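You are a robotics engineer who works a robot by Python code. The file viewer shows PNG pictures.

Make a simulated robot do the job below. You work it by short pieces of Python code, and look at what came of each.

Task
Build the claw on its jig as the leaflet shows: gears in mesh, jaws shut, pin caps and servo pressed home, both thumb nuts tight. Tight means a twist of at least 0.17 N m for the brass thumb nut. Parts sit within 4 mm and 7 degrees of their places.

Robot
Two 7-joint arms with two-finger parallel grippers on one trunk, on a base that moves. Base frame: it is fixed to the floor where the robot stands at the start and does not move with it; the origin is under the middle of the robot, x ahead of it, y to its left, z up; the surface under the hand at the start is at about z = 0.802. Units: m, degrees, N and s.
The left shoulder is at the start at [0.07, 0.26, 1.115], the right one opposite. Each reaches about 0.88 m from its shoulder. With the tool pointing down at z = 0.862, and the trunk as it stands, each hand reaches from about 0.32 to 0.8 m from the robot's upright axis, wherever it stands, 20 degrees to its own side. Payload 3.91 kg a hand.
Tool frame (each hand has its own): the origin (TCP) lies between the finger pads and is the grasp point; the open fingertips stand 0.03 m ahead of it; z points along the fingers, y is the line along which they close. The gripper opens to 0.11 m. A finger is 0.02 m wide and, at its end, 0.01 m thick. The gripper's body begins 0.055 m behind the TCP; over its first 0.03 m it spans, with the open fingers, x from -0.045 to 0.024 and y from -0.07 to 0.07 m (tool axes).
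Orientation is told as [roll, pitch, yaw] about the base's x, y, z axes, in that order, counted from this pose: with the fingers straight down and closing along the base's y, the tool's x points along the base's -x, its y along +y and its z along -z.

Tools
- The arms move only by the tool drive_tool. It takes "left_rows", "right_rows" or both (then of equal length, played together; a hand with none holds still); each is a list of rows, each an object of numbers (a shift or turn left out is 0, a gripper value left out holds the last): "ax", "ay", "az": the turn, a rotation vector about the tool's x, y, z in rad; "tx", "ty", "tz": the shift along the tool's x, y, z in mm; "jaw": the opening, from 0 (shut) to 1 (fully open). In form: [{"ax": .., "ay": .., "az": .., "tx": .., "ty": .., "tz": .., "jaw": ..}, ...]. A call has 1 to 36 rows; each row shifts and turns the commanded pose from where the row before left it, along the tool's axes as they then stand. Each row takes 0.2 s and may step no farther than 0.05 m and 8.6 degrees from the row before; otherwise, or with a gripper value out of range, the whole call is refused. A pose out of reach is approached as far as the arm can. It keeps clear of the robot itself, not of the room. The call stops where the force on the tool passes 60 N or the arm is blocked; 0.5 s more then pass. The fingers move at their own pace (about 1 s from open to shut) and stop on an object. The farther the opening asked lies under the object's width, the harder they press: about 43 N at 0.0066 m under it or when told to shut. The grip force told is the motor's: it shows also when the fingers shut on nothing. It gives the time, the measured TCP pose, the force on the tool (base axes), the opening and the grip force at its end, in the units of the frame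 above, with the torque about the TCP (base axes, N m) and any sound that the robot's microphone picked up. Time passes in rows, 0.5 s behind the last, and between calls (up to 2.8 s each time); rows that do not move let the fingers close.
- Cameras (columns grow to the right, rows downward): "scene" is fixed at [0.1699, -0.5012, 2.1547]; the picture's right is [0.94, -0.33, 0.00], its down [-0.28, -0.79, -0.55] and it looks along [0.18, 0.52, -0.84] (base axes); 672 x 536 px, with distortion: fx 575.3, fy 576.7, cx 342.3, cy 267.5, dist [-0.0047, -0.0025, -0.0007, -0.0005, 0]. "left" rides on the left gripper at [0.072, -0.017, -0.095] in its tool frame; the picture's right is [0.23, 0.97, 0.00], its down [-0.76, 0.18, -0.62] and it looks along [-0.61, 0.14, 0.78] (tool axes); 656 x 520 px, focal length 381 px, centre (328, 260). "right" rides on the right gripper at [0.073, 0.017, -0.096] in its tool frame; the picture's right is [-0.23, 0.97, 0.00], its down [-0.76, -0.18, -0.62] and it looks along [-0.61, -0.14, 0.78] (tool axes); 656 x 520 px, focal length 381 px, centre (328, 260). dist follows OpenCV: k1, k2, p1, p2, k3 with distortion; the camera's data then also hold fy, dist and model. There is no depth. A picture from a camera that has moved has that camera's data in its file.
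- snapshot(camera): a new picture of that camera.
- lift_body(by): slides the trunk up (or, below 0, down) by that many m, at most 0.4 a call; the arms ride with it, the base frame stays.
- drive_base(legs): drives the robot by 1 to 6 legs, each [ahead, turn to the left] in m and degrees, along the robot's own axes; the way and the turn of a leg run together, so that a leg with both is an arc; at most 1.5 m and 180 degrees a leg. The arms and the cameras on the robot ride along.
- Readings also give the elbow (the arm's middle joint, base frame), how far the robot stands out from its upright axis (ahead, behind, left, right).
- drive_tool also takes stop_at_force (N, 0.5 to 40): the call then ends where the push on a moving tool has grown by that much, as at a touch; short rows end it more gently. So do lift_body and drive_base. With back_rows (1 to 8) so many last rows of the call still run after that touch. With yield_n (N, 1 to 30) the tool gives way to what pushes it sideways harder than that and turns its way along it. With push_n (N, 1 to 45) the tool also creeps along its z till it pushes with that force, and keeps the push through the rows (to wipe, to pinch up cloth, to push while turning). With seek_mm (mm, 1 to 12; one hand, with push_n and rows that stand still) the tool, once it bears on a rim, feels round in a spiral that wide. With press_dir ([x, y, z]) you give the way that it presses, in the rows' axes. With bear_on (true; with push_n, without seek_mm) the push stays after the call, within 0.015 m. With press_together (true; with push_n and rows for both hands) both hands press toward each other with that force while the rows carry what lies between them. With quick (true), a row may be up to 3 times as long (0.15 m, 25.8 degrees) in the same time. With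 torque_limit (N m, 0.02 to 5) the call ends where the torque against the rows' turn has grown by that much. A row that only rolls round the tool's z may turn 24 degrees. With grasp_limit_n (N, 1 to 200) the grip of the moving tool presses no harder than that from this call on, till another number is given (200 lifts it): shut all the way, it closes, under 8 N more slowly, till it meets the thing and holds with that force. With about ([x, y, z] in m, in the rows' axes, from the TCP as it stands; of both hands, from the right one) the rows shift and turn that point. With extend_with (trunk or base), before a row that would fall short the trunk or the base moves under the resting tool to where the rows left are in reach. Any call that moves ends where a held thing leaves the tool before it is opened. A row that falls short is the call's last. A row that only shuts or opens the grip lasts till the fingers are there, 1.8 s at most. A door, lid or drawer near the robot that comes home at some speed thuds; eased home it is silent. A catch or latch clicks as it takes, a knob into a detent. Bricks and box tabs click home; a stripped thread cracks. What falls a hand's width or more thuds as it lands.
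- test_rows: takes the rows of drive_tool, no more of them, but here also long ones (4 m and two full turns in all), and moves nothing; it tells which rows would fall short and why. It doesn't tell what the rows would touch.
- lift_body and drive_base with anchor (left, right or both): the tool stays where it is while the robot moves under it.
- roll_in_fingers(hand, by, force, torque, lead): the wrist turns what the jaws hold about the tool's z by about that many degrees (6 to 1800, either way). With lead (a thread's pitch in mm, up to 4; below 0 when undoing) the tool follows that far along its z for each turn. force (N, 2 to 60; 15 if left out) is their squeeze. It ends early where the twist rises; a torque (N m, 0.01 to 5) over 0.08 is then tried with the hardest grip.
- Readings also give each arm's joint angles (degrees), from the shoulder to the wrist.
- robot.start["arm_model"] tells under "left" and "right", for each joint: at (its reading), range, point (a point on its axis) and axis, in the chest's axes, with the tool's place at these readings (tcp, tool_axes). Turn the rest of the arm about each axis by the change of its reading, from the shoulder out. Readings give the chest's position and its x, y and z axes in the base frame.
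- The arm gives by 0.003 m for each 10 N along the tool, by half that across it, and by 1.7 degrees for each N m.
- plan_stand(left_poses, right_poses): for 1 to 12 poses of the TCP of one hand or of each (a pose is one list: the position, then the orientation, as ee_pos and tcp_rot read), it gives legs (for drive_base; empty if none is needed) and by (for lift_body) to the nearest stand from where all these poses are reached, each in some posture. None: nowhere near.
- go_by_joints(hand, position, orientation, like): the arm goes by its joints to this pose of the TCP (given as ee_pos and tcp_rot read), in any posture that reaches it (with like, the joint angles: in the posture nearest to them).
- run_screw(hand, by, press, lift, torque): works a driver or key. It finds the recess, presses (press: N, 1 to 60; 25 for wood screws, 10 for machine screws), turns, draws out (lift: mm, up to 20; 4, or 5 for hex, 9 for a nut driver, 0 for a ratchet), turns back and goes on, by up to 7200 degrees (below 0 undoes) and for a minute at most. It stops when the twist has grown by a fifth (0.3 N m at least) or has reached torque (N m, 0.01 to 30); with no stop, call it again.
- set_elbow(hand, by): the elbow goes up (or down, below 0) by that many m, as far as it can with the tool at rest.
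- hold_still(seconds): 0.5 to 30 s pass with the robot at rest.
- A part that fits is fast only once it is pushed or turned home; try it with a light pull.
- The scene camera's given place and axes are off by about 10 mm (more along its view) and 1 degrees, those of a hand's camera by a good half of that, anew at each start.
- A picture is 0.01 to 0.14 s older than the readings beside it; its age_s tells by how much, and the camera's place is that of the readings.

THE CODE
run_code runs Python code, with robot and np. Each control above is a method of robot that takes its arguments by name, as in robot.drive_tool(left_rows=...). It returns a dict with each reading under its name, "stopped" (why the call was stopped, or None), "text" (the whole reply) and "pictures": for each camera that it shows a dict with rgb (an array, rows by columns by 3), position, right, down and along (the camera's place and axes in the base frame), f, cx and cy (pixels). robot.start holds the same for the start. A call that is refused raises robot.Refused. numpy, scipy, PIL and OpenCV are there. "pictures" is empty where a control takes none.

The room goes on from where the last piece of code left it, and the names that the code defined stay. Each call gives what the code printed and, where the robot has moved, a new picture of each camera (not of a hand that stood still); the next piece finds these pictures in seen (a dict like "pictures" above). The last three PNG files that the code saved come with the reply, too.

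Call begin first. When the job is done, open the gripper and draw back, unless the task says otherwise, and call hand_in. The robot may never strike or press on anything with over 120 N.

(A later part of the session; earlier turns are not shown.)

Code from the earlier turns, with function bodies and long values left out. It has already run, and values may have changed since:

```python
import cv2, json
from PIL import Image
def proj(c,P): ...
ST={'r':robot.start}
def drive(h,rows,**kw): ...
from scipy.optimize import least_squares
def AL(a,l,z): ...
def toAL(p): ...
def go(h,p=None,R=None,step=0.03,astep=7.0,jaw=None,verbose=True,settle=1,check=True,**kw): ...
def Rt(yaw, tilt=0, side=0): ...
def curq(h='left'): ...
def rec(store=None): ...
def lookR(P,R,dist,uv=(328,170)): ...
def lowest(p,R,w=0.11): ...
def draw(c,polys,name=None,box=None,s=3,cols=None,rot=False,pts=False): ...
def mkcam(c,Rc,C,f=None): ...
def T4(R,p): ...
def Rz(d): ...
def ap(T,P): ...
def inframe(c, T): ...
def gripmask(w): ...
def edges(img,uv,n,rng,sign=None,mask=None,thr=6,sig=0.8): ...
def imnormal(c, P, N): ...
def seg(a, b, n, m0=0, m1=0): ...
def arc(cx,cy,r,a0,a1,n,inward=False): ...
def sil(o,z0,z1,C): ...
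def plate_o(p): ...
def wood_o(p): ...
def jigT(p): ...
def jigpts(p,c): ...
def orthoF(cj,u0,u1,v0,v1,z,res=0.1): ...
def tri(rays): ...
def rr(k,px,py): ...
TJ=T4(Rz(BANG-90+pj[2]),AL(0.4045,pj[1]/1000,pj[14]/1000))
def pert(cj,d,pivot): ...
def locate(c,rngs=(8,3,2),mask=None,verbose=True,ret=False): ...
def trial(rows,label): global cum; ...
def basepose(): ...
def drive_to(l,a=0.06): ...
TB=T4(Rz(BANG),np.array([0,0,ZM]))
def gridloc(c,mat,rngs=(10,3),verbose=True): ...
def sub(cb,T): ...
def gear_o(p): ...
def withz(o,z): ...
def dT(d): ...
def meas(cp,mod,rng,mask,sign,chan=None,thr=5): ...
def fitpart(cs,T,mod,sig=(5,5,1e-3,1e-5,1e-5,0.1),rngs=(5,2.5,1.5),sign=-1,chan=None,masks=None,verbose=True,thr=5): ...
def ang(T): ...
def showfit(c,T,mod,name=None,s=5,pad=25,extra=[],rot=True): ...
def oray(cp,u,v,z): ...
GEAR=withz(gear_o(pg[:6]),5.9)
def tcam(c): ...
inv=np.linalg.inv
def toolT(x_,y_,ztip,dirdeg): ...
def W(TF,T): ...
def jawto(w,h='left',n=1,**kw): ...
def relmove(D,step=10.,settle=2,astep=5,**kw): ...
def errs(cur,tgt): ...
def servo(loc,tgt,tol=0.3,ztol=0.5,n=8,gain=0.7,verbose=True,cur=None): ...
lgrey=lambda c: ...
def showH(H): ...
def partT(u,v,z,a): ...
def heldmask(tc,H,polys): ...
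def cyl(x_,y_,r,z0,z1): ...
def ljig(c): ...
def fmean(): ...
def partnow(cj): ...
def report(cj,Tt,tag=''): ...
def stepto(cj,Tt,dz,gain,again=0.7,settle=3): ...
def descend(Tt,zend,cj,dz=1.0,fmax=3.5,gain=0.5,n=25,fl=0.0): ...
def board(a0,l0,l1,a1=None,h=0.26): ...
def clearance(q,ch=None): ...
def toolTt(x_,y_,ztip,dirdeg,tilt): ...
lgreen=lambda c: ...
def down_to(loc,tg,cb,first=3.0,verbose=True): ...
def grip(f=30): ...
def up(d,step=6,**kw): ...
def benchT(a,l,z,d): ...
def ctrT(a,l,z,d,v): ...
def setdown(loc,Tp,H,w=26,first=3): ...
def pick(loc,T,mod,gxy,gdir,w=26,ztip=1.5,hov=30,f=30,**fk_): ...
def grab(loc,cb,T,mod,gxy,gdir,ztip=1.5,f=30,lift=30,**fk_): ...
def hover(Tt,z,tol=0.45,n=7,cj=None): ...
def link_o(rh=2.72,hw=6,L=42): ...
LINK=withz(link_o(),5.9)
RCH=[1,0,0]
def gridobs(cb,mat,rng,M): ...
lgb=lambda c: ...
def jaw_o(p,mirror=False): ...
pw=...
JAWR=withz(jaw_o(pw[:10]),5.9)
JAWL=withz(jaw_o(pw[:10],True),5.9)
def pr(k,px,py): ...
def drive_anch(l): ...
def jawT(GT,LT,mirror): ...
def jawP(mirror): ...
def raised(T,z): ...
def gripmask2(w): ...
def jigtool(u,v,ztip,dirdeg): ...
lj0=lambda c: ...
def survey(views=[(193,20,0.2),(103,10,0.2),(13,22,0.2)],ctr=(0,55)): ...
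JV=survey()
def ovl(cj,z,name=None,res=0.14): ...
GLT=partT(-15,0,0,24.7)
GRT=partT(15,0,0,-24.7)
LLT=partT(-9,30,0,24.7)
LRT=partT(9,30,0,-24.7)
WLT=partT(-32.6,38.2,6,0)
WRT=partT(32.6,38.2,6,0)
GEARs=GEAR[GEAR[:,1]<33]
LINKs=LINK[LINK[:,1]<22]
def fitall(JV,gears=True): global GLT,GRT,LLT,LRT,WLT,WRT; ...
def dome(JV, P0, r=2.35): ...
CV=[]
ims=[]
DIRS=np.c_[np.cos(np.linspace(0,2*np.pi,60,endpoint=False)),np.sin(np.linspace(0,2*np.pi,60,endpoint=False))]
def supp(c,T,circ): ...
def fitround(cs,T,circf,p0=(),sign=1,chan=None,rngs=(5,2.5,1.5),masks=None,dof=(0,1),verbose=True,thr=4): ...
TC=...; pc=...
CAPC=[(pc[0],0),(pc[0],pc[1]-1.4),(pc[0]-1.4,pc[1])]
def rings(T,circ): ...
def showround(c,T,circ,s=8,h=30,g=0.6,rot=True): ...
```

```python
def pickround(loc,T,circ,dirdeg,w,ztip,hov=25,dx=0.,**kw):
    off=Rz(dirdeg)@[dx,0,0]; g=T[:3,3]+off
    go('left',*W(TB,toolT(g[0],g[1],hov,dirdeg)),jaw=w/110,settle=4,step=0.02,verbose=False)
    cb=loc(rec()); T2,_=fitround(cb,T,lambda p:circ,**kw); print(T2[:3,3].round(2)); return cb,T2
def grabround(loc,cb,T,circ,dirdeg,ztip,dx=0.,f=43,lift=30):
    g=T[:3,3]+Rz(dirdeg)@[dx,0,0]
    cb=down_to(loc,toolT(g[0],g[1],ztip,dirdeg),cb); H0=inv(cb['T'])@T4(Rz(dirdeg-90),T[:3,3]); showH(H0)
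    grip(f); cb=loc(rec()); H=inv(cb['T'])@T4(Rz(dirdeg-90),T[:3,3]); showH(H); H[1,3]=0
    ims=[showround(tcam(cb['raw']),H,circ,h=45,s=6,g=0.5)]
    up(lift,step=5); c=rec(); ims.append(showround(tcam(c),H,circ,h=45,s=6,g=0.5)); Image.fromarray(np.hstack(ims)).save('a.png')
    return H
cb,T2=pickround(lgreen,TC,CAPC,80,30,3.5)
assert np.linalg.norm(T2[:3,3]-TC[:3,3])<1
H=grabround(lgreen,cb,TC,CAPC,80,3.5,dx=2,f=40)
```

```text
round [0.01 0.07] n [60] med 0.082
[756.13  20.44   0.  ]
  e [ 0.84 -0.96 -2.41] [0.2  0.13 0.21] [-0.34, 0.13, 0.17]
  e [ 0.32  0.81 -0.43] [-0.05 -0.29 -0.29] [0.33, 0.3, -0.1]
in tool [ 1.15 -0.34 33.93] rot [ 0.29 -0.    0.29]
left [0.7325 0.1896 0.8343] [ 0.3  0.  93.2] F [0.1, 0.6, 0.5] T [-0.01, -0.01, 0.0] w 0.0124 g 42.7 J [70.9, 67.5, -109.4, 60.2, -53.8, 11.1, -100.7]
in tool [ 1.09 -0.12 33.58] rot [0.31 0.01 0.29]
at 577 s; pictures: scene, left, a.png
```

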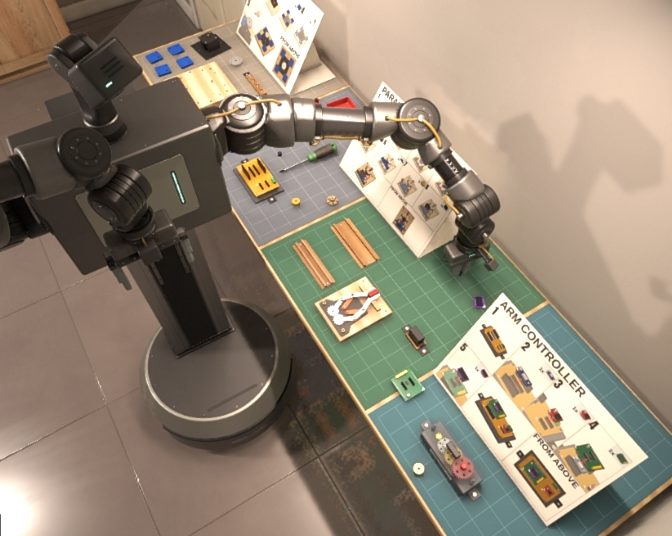

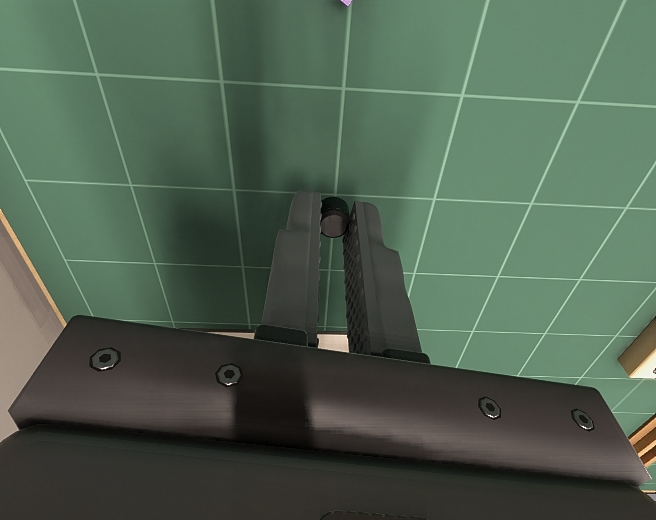

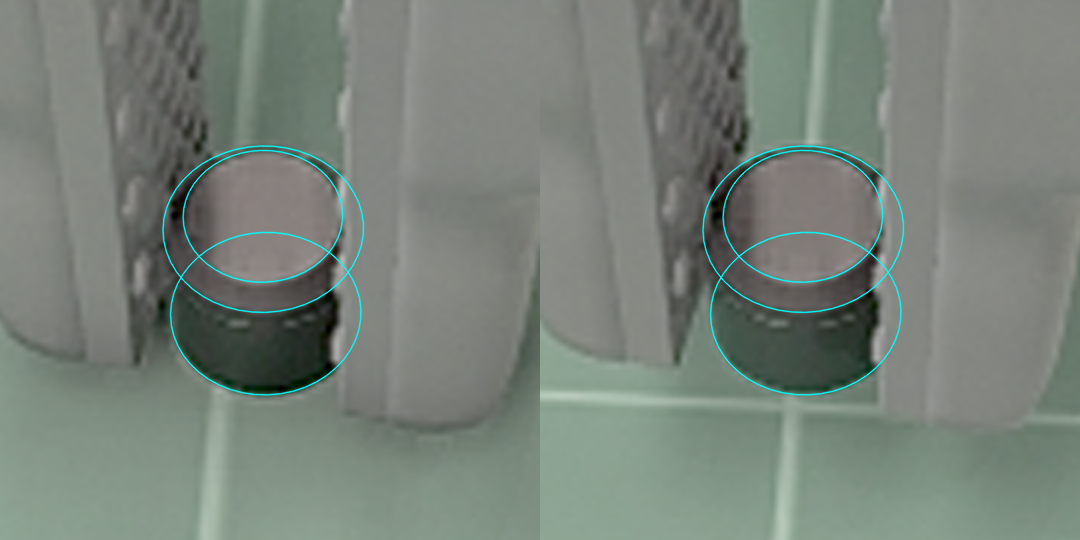

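```python
go('left',AL(0.66,0.02,0.91),Rt(70,0),verbose=False,step=0.02)
PR=ap(LRT,[0,42,0]); Tt=partT(PR[0],PR[1],12,30)
go('left',*W(TJ,raised(Tt,60)@inv(H)),settle=2,step=0.02,verbose=False)
go('left',*W(TJ,raised(Tt,40)@inv(H)),settle=3)
c=rec(); HM=heldmask(tcam(c),H,[cyl(0,0,7,0,12)]); cj=locate(c,mask=HM)
im1=dome([cj],[PR[0],PR[1],18.8]); Image.fromarray(im1).save('b.png')
cj=hover(Tt,21.5,cj=cj)
cj=descend(Tt,12,cj,gain=0.3,fmax=3,dz=0.8)
Image.fromarray(showround(tcam(cj['raw']),H,CAPC,h=60,s=6,g=0.6)).save('a.png')
```

```text
left [0.4456 0.1702 0.8967] [ 0.1 -0.1 43.1] F [0.5, -0.1, -0.8] T [0.02, -0.02, 0.02] w 0.0124 g 43.2 J [81.4, 61.5, -110.8, 119.7, -66.8, -17.1, -93.1]
loc corr [ 0.19  0.03 -0.71] [-0.02  0.01 -0.03] n 181 731 med 0.054
hover z 40.85 exy [0.69 0.19] ea [-0.12  0.11  0.19] F [ 0.1  0.  -0.2] M [0.02, -0.02, 0.02]
hover z 23.9 exy [-0.79 -1.09] ea [-0.12  0.08  0.2 ] F [-0.2  0.4 -0.1] M [-0.02, 0.0, 0.01]
hover z 22.68 exy [-0.9  -1.23] ea [ 0.35 -0.19  0.21] F [-0.1 -0.2  0.3] M [0.0, -0.02, 0.02]
hover z 21.43 exy [0.03 0.34] ea [ 0.32 -0.19  0.21] F [ 0.2 -0.1  0.1] M [0.02, 0.0, 0.01]
down z 21.21 exy [-0.    0.08] ea [-0.09  0.06 -0.29] F [ 0.2  0.1 -0.1] M [-0.02, -0.03, 0.03]
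down z 20.01 exy [-0.16  0.06] ea [-0.09  0.06 -0.29] F [-0.   0.1  0. ] M [-0.03, 0.02, 0.01]
down z 19.76 exy [0.32 0.7 ] ea [-0.07  0.05  0.22] F [ 0.1 -0.  -0.1] M [0.01, 0.01, 0.02]
down z 19.38 exy [0.03 0.48] ea [-0.07  0.06  0.22] F [0.2 0.3 0.1] M [-0.01, 0.01, 0.0]
down z 17.81 exy [-0.4   0.12] ea [-0.07  0.05  0.22] F [-0.4  0.2 -0.3] M [0.02, -0.03, 0.02]
down z 17.3 exy [-0.71 -0.18] ea [-0.06  0.05 -0.28] F [-0.2  0.2 -0.1] M [0.01, 0.01, 0.03]
down z 15.95 exy [ 0.01 -0.88] ea [-0.05  0.05 -0.27] F [-0.1 -0.   0.1] M [0.01, -0.01, 0.01]
down z 15.78 exy [ 0.41 -0.19] ea [ 0.37 -0.22  0.21] F [-0.2  0.3  0.4] M [0.02, -0.02, -0.04]
down z 14.49 exy [ 0.41 -0.35] ea [-0.03  0.02  0.23] F [ 0.  -0.1  0.1] M [-0.01, -0.02, -0.03]
down z 14.17 exy [-0.32  0.48] ea [-0.03  0.02 -0.28] F [0.2 0.5 0.2] M [0.03, 0.0, 0.02]
down z 13.36 exy [-0.4   0.17] ea [-0.02 -0.    0.22] F [ 0.2  0.1 -0.1] M [-0.01, -0.01, 0.01]
down z 12.69 exy [-0.25 -0.31] ea [-0.02 -0.01  0.2 ] F [ 0.2 -0.2 -0.2] M [-0.04, 0.03, 0.01]
down z 12.41 exy [-0.06  0.08] ea [-0.07  0.03 -0.29] F [0.1 1.2 2.7] M [0.0, -0.05, -0.01]
down z 12.44 exy [-0.12  0.12] ea [-0.08  0.03 -0.28] F [0.5 1.4 2.9] M [-0.02, -0.01, 0.01]
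down z 12.41 exy [-0.24  0.21] ea [-0.16  0.13  0.18] F [0.8 1.9 3.2] M [-0.02, -0.06, 0.01]
force
at 599 s; pictures: scene, left, b.png, a.png
```

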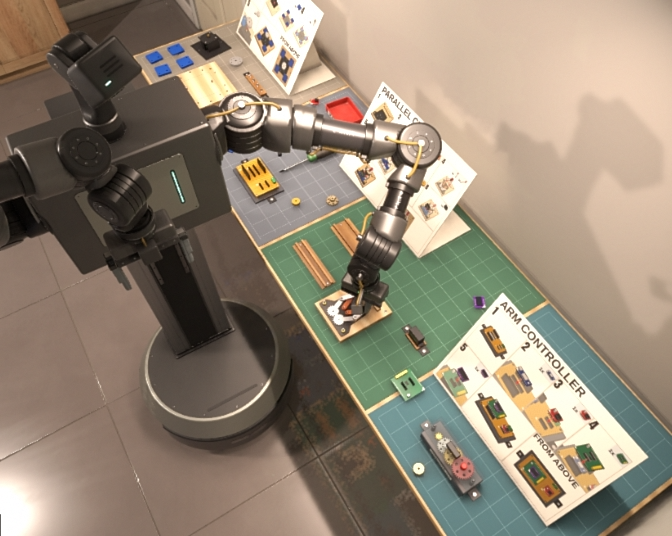

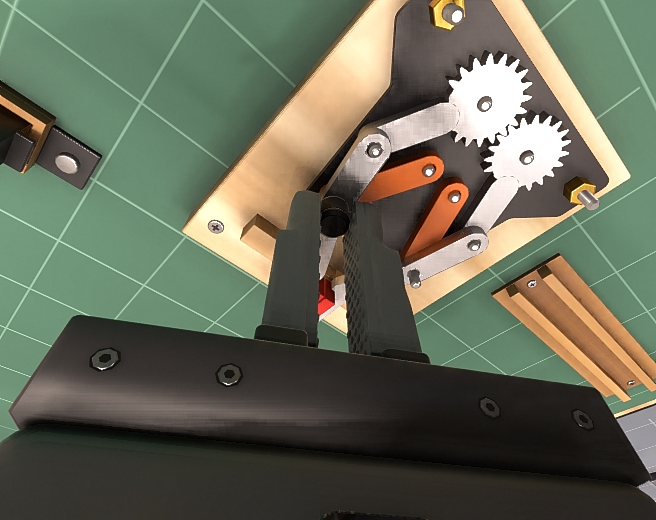

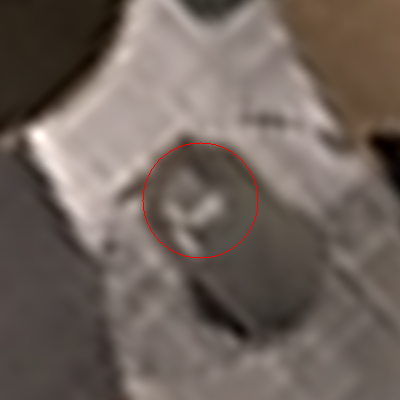

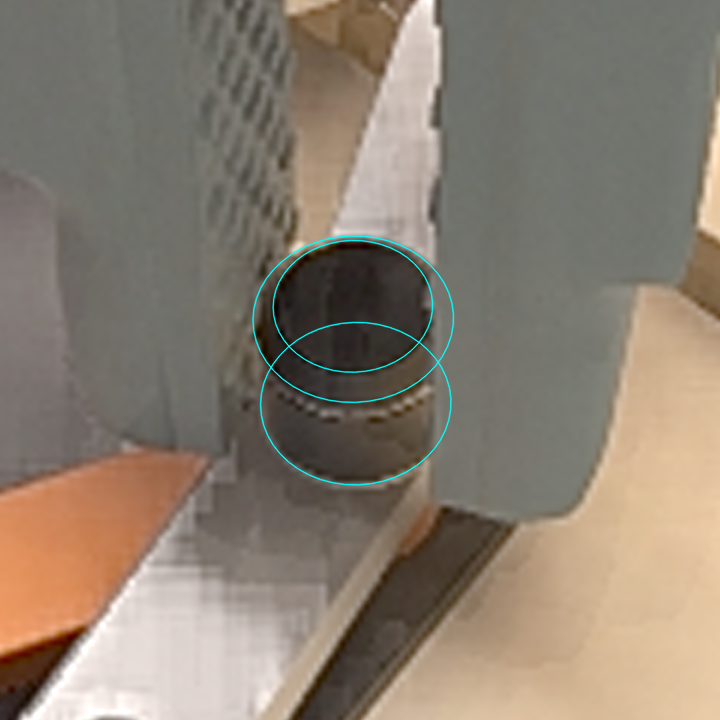

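```python
STD=set(ST['r'].keys())
def extra(r=None):
    r=r or ST['r']; return {k:v for k,v in r.items() if not any(s in k for s in ('ee_pos','tcp_rot','wrist_force','torque','width','finger_force','joint','elbow','trunk','robot x','stands','chest','pictures','text','clock','mean force')) and v is not None}
def press(fmax,step=1.3,n=14,loc=True):
    tot=0
    for i in range(n):
        r=drive('left',[dict(tz=step),{},{},{}]); tot+=step; F=fmean()
        if loc:
            cj=ljig(rec()); P=partnow(cj); print(i,'z',round(P[2,3],2),P[:2,3].round(2),'F',F.round(1),extra())
        else: print(i,F.round(1),extra())
        if F[2]>fmax or r['stopped']: break
    return tot
tot=press(22)
Image.fromarray(showround(tcam(rec()),H,CAPC,h=60,s=6,g=0.6)).save('a.png')
```

```text
0 z 12.18 [27.16 67.46] F [-0.2  1.4  7.9] {}
1 z 12.11 [27.13 67.5 ] F [ 0.6  0.7 10.9] {}
2 z 12.06 [27.28 67.43] F [-0.6  1.5 13.6] {}
3 z 12.01 [27.49 67.33] F [-0.9  1.9 16.1] {}
4 z 11.98 [27.5  67.31] F [ 0.2  1.6 18.5] {}
5 z 11.96 [27.5  67.31] F [ 0.1  2.1 20.6] {}
6 z 11.94 [27.53 67.3 ] F [ 0.2  2.3 23.4] {}
at 605 s; pictures: scene, a.png
```

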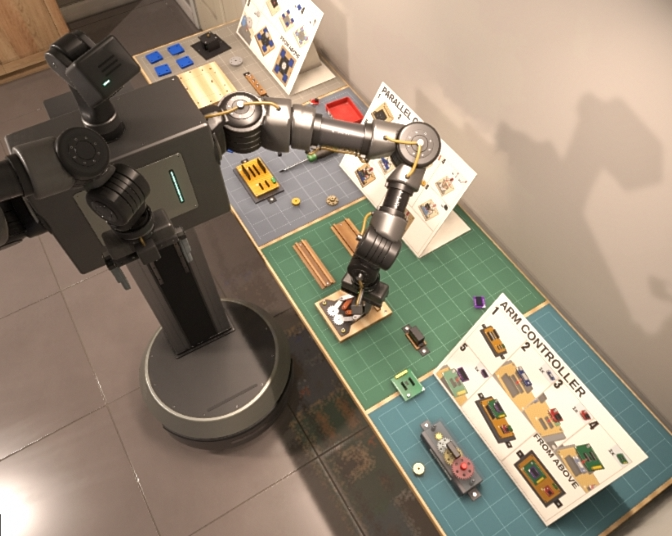

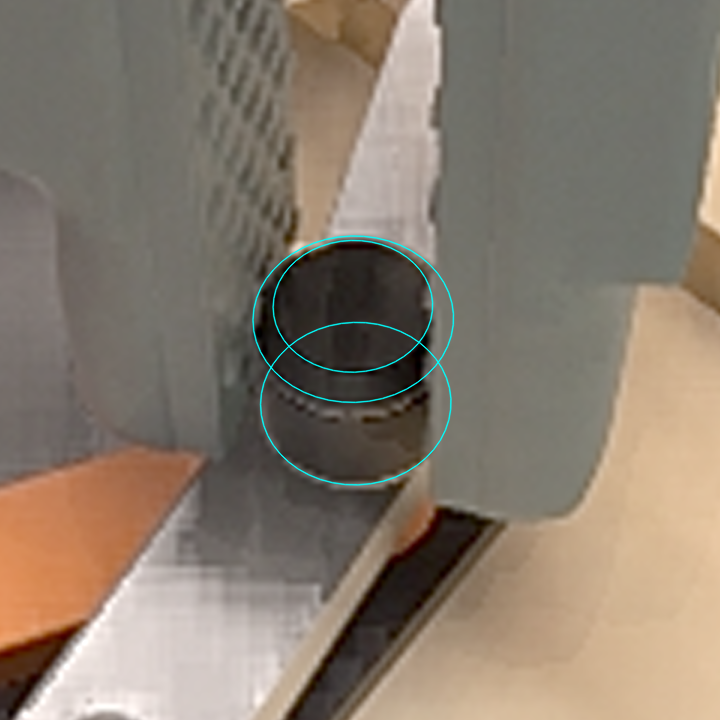

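```python
print(ST['r']['text'])
def relax(target=0.8,n=14):
    for i in range(n):
        F=fmean()
        if F[2]<target: break
        r=drive('left',[dict(tz=-float(np.clip(F[2]*0.2,0.6,3))),{},{},{}])
        if extra(): print(extra())
    print('relaxed',fmean().round(1))
relax()
c0=ljig(rec()); print(partnow(c0)[:3,3])
for i in range(4):
    r=drive('left',[dict(tz=-0.8),{},{},{}]); c1=ljig(rec()); print(partnow(c1)[:3,3].round(2),fmean().round(1),extra())
    if partnow(c1)[2,3]>14.2 or fmean()[2]<-3: break
def ims2(cs,box=(250,90,480,300),s=3): Image.fromarray(np.hstack([draw(c_,[],None,box,s,rot=True) for c_ in cs])).save('a.png')
ims2([c0,c1])
```

```text
clock: 605.2
left_ee_pos: [0.4466, 0.1685, 0.8668]
left_tcp_rot: [-0.1, 0.1, 42.9]
left_wrist_force: [2.9, 0.8, 23.4]
left_mean force: [2.31, 0.3, 23.4]
left_torque: [0.06, 0.05, -0.03]
left_width: 0.0124
left_finger_force: 42.9
left_joint angles: [76.9, 60.3, -110.8, 115.5, -62.8, -19.2, -96.8]
left_elbow: [0.6065, 0.3061, 1.2392]
right_ee_pos: [0.0191, 0.1498, 1.2921]
right_tcp_rot: [0.3, -0.5, -78.5]
right_wrist_force: [1.1, 1.0, 0.2]
right_mean force: [0.45, 0.25, 0.22]
right_torque: [-0.03, -0.03, 0.01]
right_width: 0.11
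right_finger_force: 0.0
right_joint angles: [141.4, 8.4, -91.2, 123.3, -61.6, 44.3, -143.8]
right_elbow: [-0.2299, 0.1025, 1.5951]
left joints allow a turn about the tool's z of: [70.0, -270.0]
trunk travel left (down, up): [-0.806, 0.134]
robot x, y, heading: [-0.0119, 0.4571, -78.8]
stands out: [0.46, 0.284, 0.65, 0.353]
chest position: [-0.0153, 0.4605, 1.2983]
chest axes: [[0.2002, -0.9798, 0.0014], [0.9798, 0.2002, 0.0012], [-0.0014, 0.0012, 1.0]]
relaxed [0.4 0.2 0.7]
[26.8223 67.8582 12.5531]
[26.86 67.89 12.52] [ 0.4 -0.3  0.7] {}
[26.56 68.31 12.96] [ 1.1 -1.1  0.2] {}
[26.85 68.24 14.04] [ 0.8 -0.7 -0.2] {}
[26.86 68.26 14.02] [ 0.  -0.4 -0.2] {}
at 614 s; pictures: scene, a.png
```

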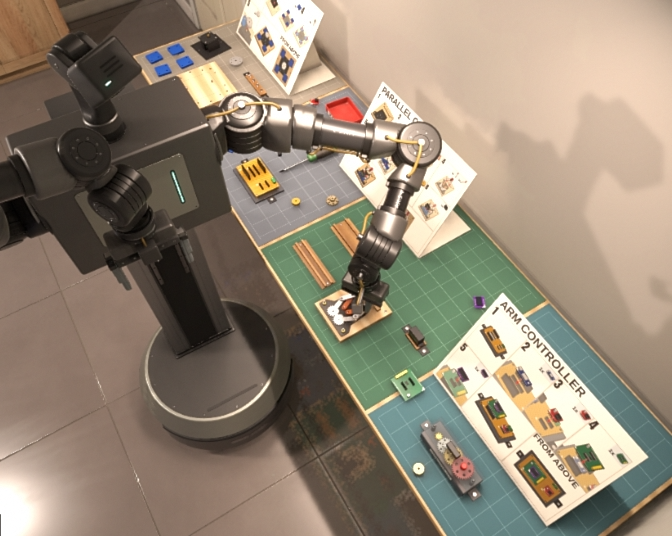

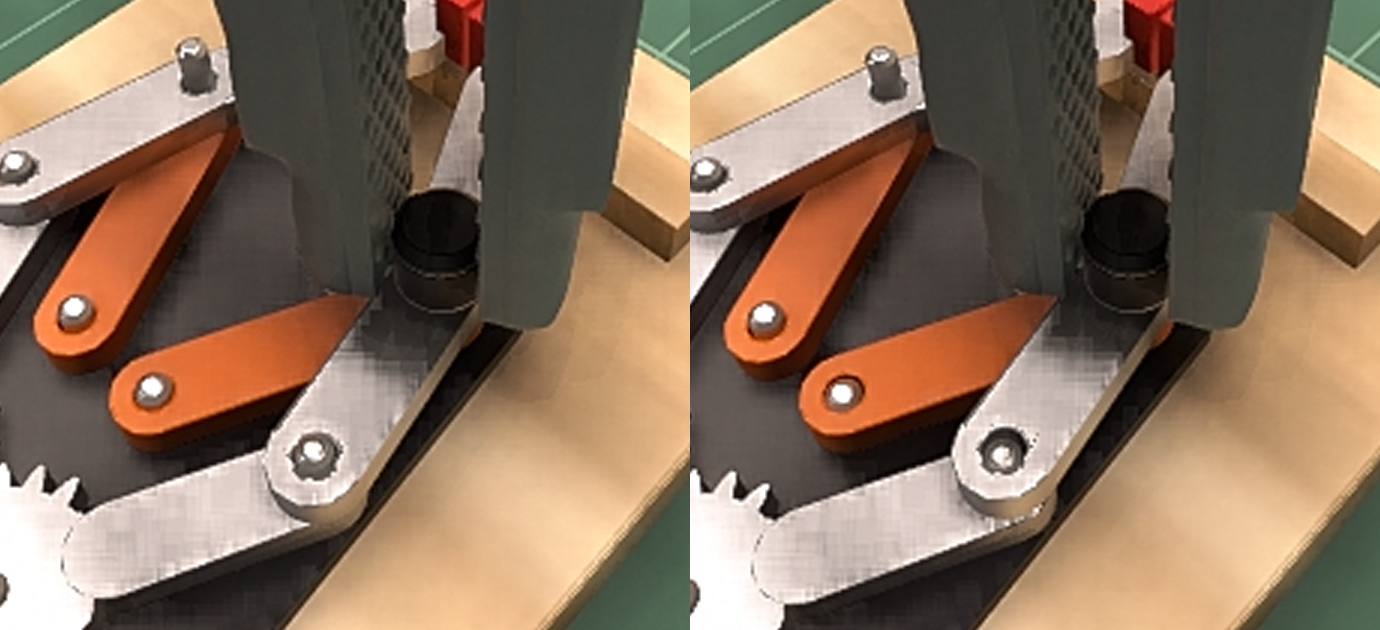

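```python
tot=press(14,step=1.2)
relax(1.5)
jawto(22); up(20,step=4); up(30)
cj=locate(rec()); Image.fromarray(draw(cj,[],None,(200,0,600,280),3,rot=True)).save('a.png')
go('left',AL(0.50,0.10,0.95),Rt(60,0),verbose=False,jaw=40/110)
drive_to(1.0,0.088)
go('left',AL(0.56,0.70,0.90),Rt(100,0),settle=3)
cb=gridloc(rec(),'grey')
TC,_=fitround(cb,T4(np.eye(3),[557,698,0]),lambda p:CAPC,rngs=(10,5,2,1.5)); print(TC[:3,3])
Image.fromarray(showround(cb,TC,CAPC)).save('b.png')
```

```text
0 z 13.77 [26.65 67.72] F [0.6 0.2 0.4] {}
1 z 12.53 [26.7  67.61] F [0.8 0.8 0.8] {}
2 z 12.37 [26.83 67.61] F [0.4 0.6 3.1] {}
3 z 12.31 [26.7  67.71] F [1.4 0.2 6. ] {}
4 z 12.15 [26.83 67.67] F [0.1 0.8 7.9] {}
5 z 12.04 [26.94 67.63] F [ 0.1  1.4 12.5] {}
6 z 11.99 [27.03 67.5 ] F [ 1.   3.3 16.5] {}
relaxed [ 0.8 -0.1  0.3]
loc corr [-0.13  0.12  0.19] [-0.03  0.01 -0.03] n 196 934 med 0.049
base [0.085 0.996 0.583] None
left [0.3901 0.8074 0.9001] [  0.1  -0.1 100. ] F [0.8, -1.7, 0.6] T [-0.02, 0.02, 0.01] w 0.0402 g 0.0 J [79.1, 80.7, -110.3, 124.6, -64.5, -18.3, -53.4]
grid corr [ 0.11 -1.01 -0.09] [ 0.02 -0.01  0.05] n 870 med 0.069
round [ 1.08 -1.82] n [60] med 0.044
[558.077 696.18    0.   ]
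at 634 s; pictures: scene, right, left, a.png, b.png
```

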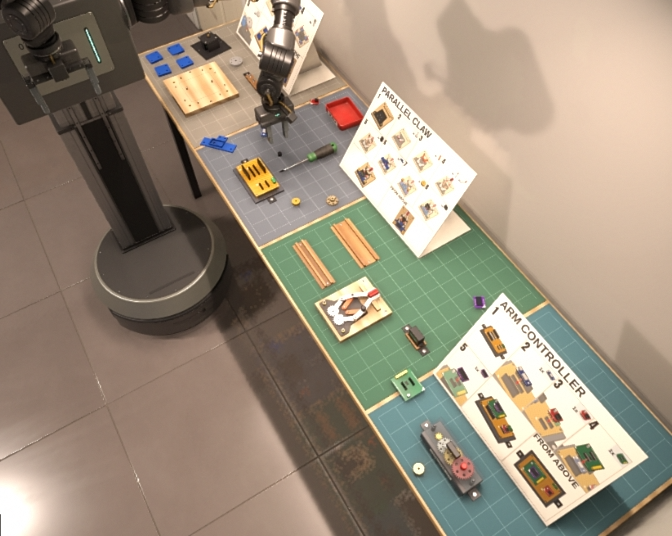

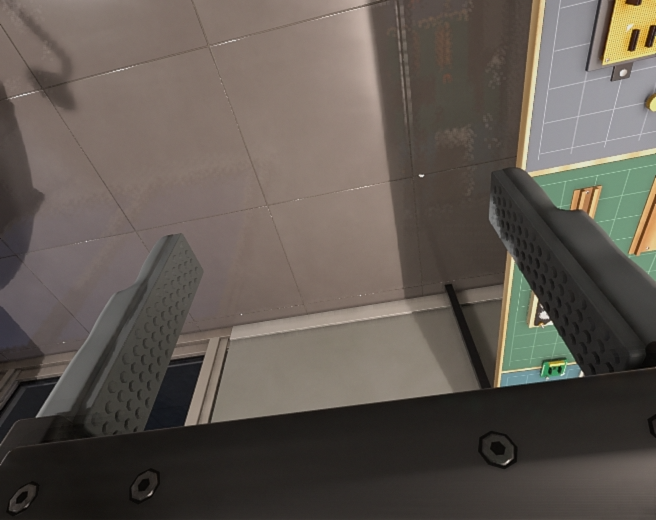

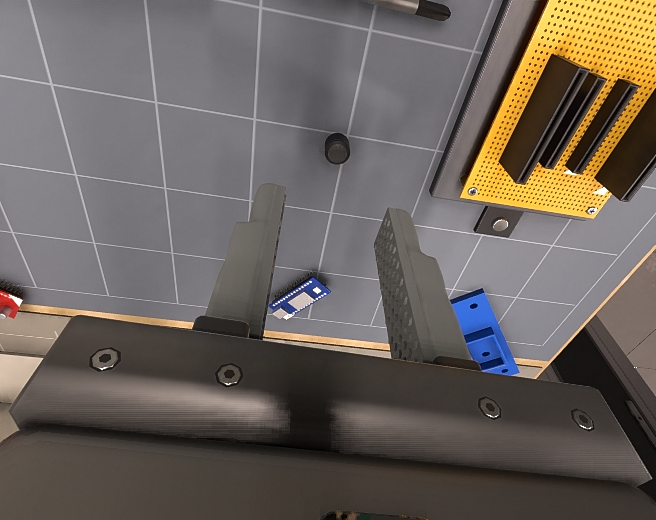

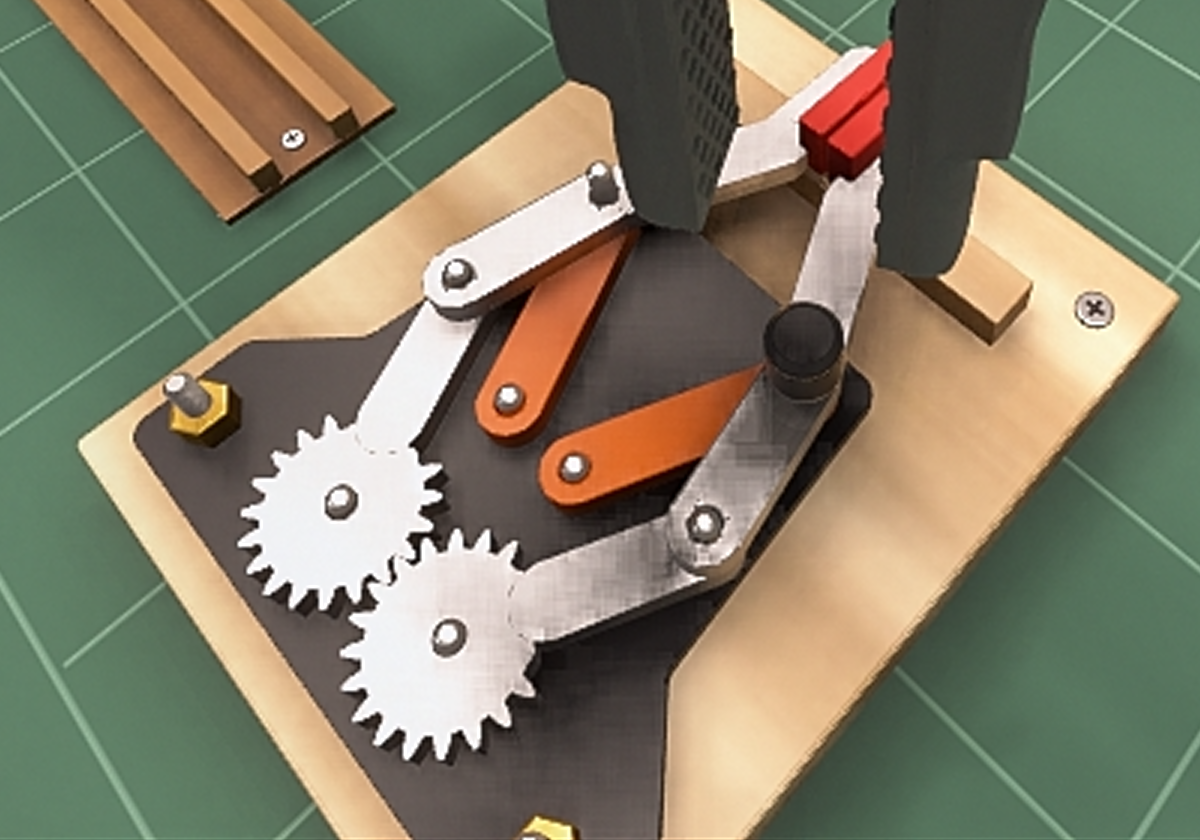

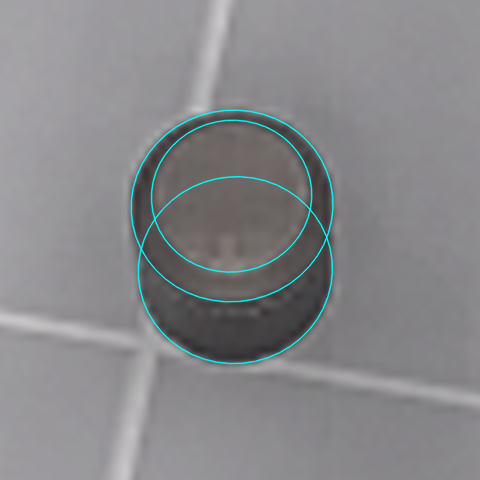

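```python
cb,T2=pickround(lgrey,TC,CAPC,87,30,3.5)
assert np.linalg.norm(T2[:3,3]-TC[:3,3])<1
H=grabround(lgrey,cb,T2,CAPC,87,3.5,dx=1,f=40)
up(70,step=20)
go('left',AL(0.52,0.66,0.95),Rt(70,0),verbose=False)
drive_to(0.46,0.088)
PLp=ap(LLT,[0,42,0]); Tt=partT(PLp[0],PLp[1],12,30)
go('left',*W(TJ,raised(Tt,60)@inv(H)),settle=2,step=0.02,verbose=False)
go('left',*W(TJ,raised(Tt,42)@inv(H)),settle=3)
c=rec(); HM=heldmask(tcam(c),H,[cyl(0,0,7,0,12)]); cj=locate(c,mask=HM)
im1=dome([cj],[PLp[0],PLp[1],18.8]); Image.fromarray(im1).save('b.png')
```

```text
round [-0.06  0.01] n [60] med 0.089
[558.02 696.19   0.  ]
  e [-0.67  1.38 -3.16] [ 0.24  0.24 -0.07] [0.34, -0.56, 0.43]
  e [-0.24 -0.13 -0.65] [ 0.27  0.26 -0.07] [0.27, -0.17, -0.03]
  e [-0.15 -0.33 -0.17] [ 0.   -0.18 -0.07] [-0.08, 0.21, 0.23]
in tool [ 1.33  0.03 33.67] rot [ 0.18 -0.01  0.07]
left [0.3869 0.8063 0.8338] [ 0.2 -0.1 99.9] F [-0.4, -0.3, 0.1] T [0.01, 0.02, 0.01] w 0.0124 g 42.7 J [70.2, 75.1, -114.8, 115.8, -50.8, -22.1, -59.4]
in tool [ 1.26  0.22 33.37] rot [0.19 0.02 0.06]
base [0.089 0.458 0.683] None
left [0.4356 0.2216 0.8961] [ 0.   0.1 43.1] F [-0.5, -0.5, -0.5] T [0.03, -0.02, -0.02] w 0.0124 g 43.4 J [77.5, 62.8, -107.6, 126.4, -69.4, -21.3, -90.0]
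loc corr [-0.17 -0.27  0.17] [-0.01  0.08 -0.06] n 154 748 med 0.048
at 651 s; pictures: scene, right, left, a.png, b.png
```

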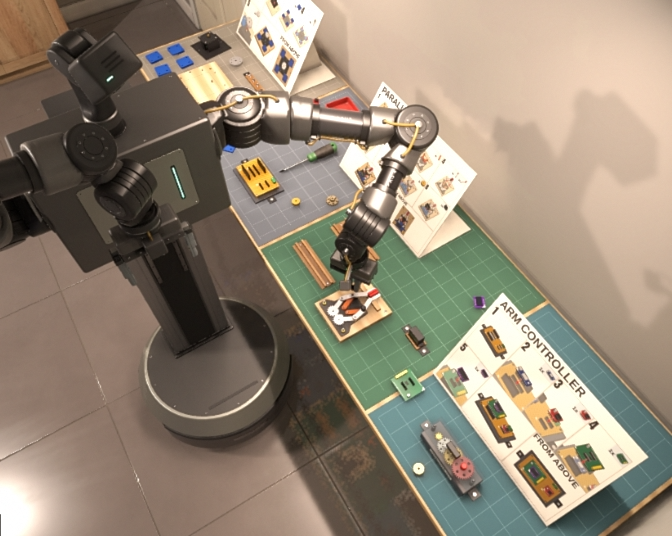

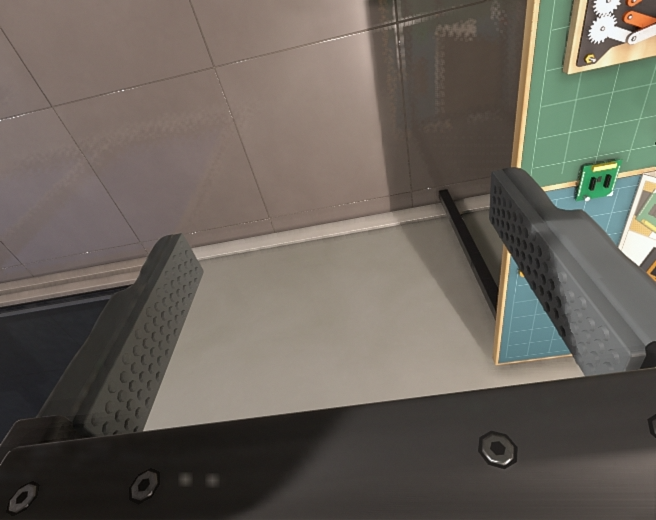

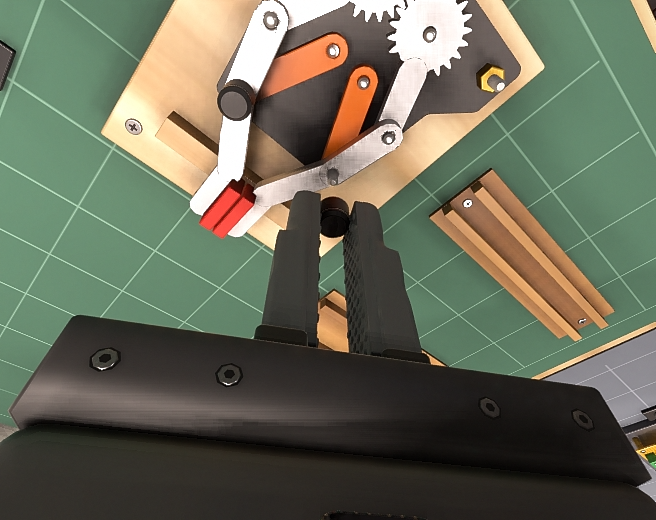

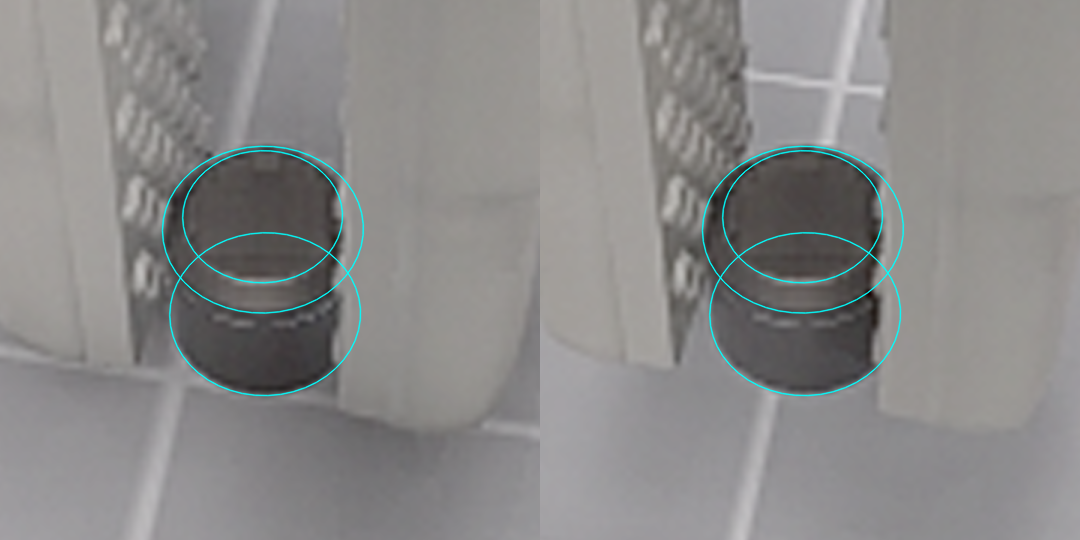

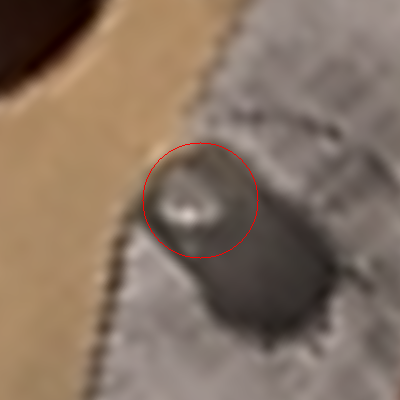

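```python
LLT=fitpart(cj,LLT,LINKs,chan=RCH,rngs=(2,1)); PLp=ap(LLT,[0,42,0]); print(PLp); Tt=partT((PLp[0]-26.95)/2,(PLp[1]+67.6)/2,12,30)
cj=hover(Tt,21.5,cj=cj)
cj=descend(Tt,12,cj,gain=0.3,fmax=2.5,dz=0.9)
if partnow(cj)[2,3]<13:
    press(22); relax()
    c0=ljig(rec())
    for i in range(4):
        r=drive('left',[dict(tz=-0.8),{},{},{}]); c1=ljig(rec()); print(partnow(c1)[:3,3].round(2),fmean().round(1),extra())
        if partnow(c1)[2,3]>13.9 or fmean()[2]<-3: break
    ims2([c0,c1])
```

```text
fit d [ 0.02 -0.02  0.  ] [ 0.    0.   -0.01] n [85] med px 0.184
[-26.6888  67.6961   0.    ]
hover z 42.12 exy [ 0.45 -0.84] ea [ 0.04  0.1  -0.06] F [0.2 0.1 0. ] M [0.03, -0.02, -0.02]
hover z 24.33 exy [-0.43  0.33] ea [ 0.05  0.08 -0.04] F [0.2 0.2 0.3] M [0.0, 0.01, -0.01]
hover z 23.22 exy [-0.63  0.19] ea [ 0.04  0.08 -0.06] F [-0.   0.3 -0.3] M [-0.02, -0.01, -0.03]
hover z 22.01 exy [-0.22  0.88] ea [ 0.04  0.08 -0.06] F [ 0.   0.  -0.4] M [0.0, 0.04, 0.01]
hover z 22.01 exy [-0.19  0.87] ea [ 0.04  0.07 -0.06] F [0.1 0.  0.4] M [-0.03, -0.01, 0.02]
hover z 21.7 exy [ 0.26 -0.19] ea [-0.22 -0.38 -0.06] F [ 0.1  0.2 -0. ] M [-0.01, -0.02, 0.0]
down z 20.58 exy [ 0.14 -0.6 ] ea [0.03 0.09 0.45] F [ 0.1 -0.  -0.1] M [0.02, 0.0, -0.01]
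down z 19.74 exy [0.1  0.42] ea [ 0.06  0.04 -0.05] F [ 0.1  0.2 -0.1] M [-0.02, 0.01, 0.0]
down z 19.45 exy [-0.17  0.16] ea [ 0.04  0.05 -0.05] F [-0.2  0.1 -0.4] M [-0.01, 0.03, 0.02]
down z 18.28 exy [ 0.58 -0.55] ea [ 0.04  0.06 -0.06] F [0.3 0.  0. ] M [0.04, -0.02, 0.01]
down z 17.0 exy [-0.43 -0.25] ea [ 0.03  0.04 -0.06] F [ 0.1 -0.3 -0.6] M [0.01, -0.02, 0.01]
down z 16.18 exy [0.59 0.15] ea [ 0.04  0.05 -0.06] F [ 0.2  0.1 -0.1] M [0.05, 0.0, 0.01]
down z 15.0 exy [0.35 0.08] ea [ 0.04  0.06 -0.05] F [-0.5  0.1 -0.1] M [-0.02, 0.02, -0.03]
down z 14.82 exy [ 0.22 -0.06] ea [-0.21 -0.38 -0.05] F [-0.3  0.1 -0.1] M [0.0, 0.0, -0.02]
down z 13.64 exy [ 0.12 -0.31] ea [ 0.05  0.06 -0.05] F [-0.2 -0.2 -0.1] M [0.01, 0.02, 0.0]
down z 13.68 exy [ 0.05 -0.27] ea [ 0.06  0.05 -0.05] F [-0.  -0.1  0.2] M [0.0, -0.04, 0.0]
down z 12.46 exy [-0.05 -0.37] ea [ 0.06  0.05 -0.04] F [ 0.  -0.2  0.1] M [0.01, 0.02, 0.0]
down z 12.31 exy [0.39 0.11] ea [ 0.03  0.09 -0.07] F [-0.5  1.1  3.4] M [-0.01, -0.02, 0.0]
force
0 z 12.18 [-27.14  67.58] F [-0.4  0.8  5.8] {}
1 z 12.08 [-27.08  67.59] F [-0.6  1.2  8.5] {}
2 z 12.02 [-27.03  67.6 ] F [-0.8  1.7 10.9] {}
3 z 11.94 [-27.    67.59] F [-1.1  2.6 16.5] {}
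4 z 11.89 [-26.98  67.59] F [-1.3  2.7 19.3] {}
5 z 11.87 [-26.97  67.58] F [-1.6  3.4 22. ] {}
relaxed [-0.4 -0.3 -0.3]
[-26.58  68.23  13.77] [-0.4  0.2 -0.7] {}
[-26.55  68.3   14.57] [-0.5 -0.2 -0.5] {}
at 680 s; pictures: scene, left, a.png
```

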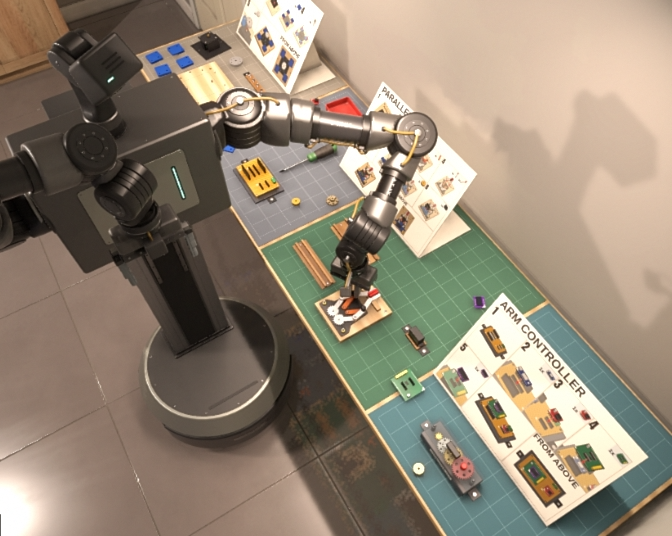

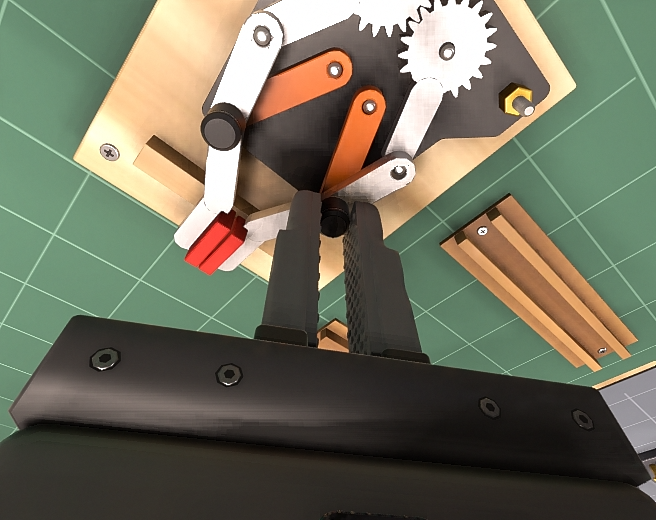

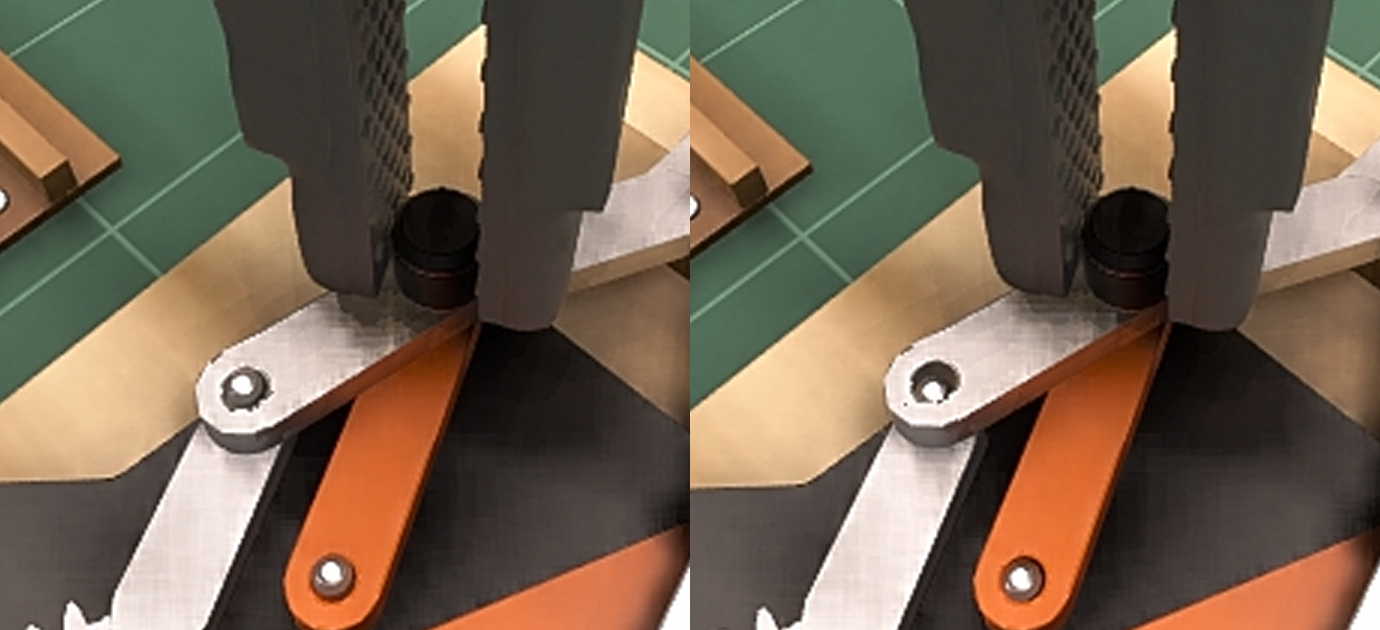

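```python
press(12,step=1.2); relax(1.5)
jawto(22); up(20,step=4); up(30)
JV=survey([(103,10,0.205),(13,22,0.21)],(0,48))
fitall(JV); ovl(JV[1],12,'a.png');
```

```text
0 z 14.2 [-26.31  68.18] F [-0.7 -0.1 -0.1] {}
1 z 12.54 [-26.44  68.34] F [-0.9 -0.4 -0.3] {}
2 z 12.31 [-26.77  67.78] F [-0.2  0.6  2.7] {}
3 z 12.16 [-26.73  67.78] F [-0.8  0.8  5.7] {}
4 z 12.08 [-26.69  67.79] F [-1.3  1.2  8.5] {}
5 z 12.02 [-26.66  67.79] F [-1.2  1.9 11. ] {}
6 z 11.96 [-26.55  67.78] F [-2.7  3.1 14.2] {}
relaxed [-0.4  0.   0.9]
GL [-15.13  -0.25] 25.29 pin [-33.07  37.73]
GR [15.01 -0.22] -26.21 pin [33.56 37.46]
LL [-8.81 29.82] 24.94 pin [-26.52  67.91]
LR [ 8.65 29.98] -25.39 pin [26.66 67.93]
fit d [-0.47  0.55 -0.03] [ 0.15 -0.2  -0.55] n [118, 125] med px 0.219
fit d [ 0.54  0.27 -0.47] [ 0.43 -0.17 -0.05] n [143, 133] med px 0.214
WL [-32.66  37.99   5.88] -0.79 mid [-26.3   67.83   6.18] tip [ -9.47 125.68   6.91]
WR [33.59 37.79  5.68] 0.98 mid [27.12 67.61  6.03] tip [ 10.08 125.4    6.65]
at 701 s; pictures: scene, left, a.png
```

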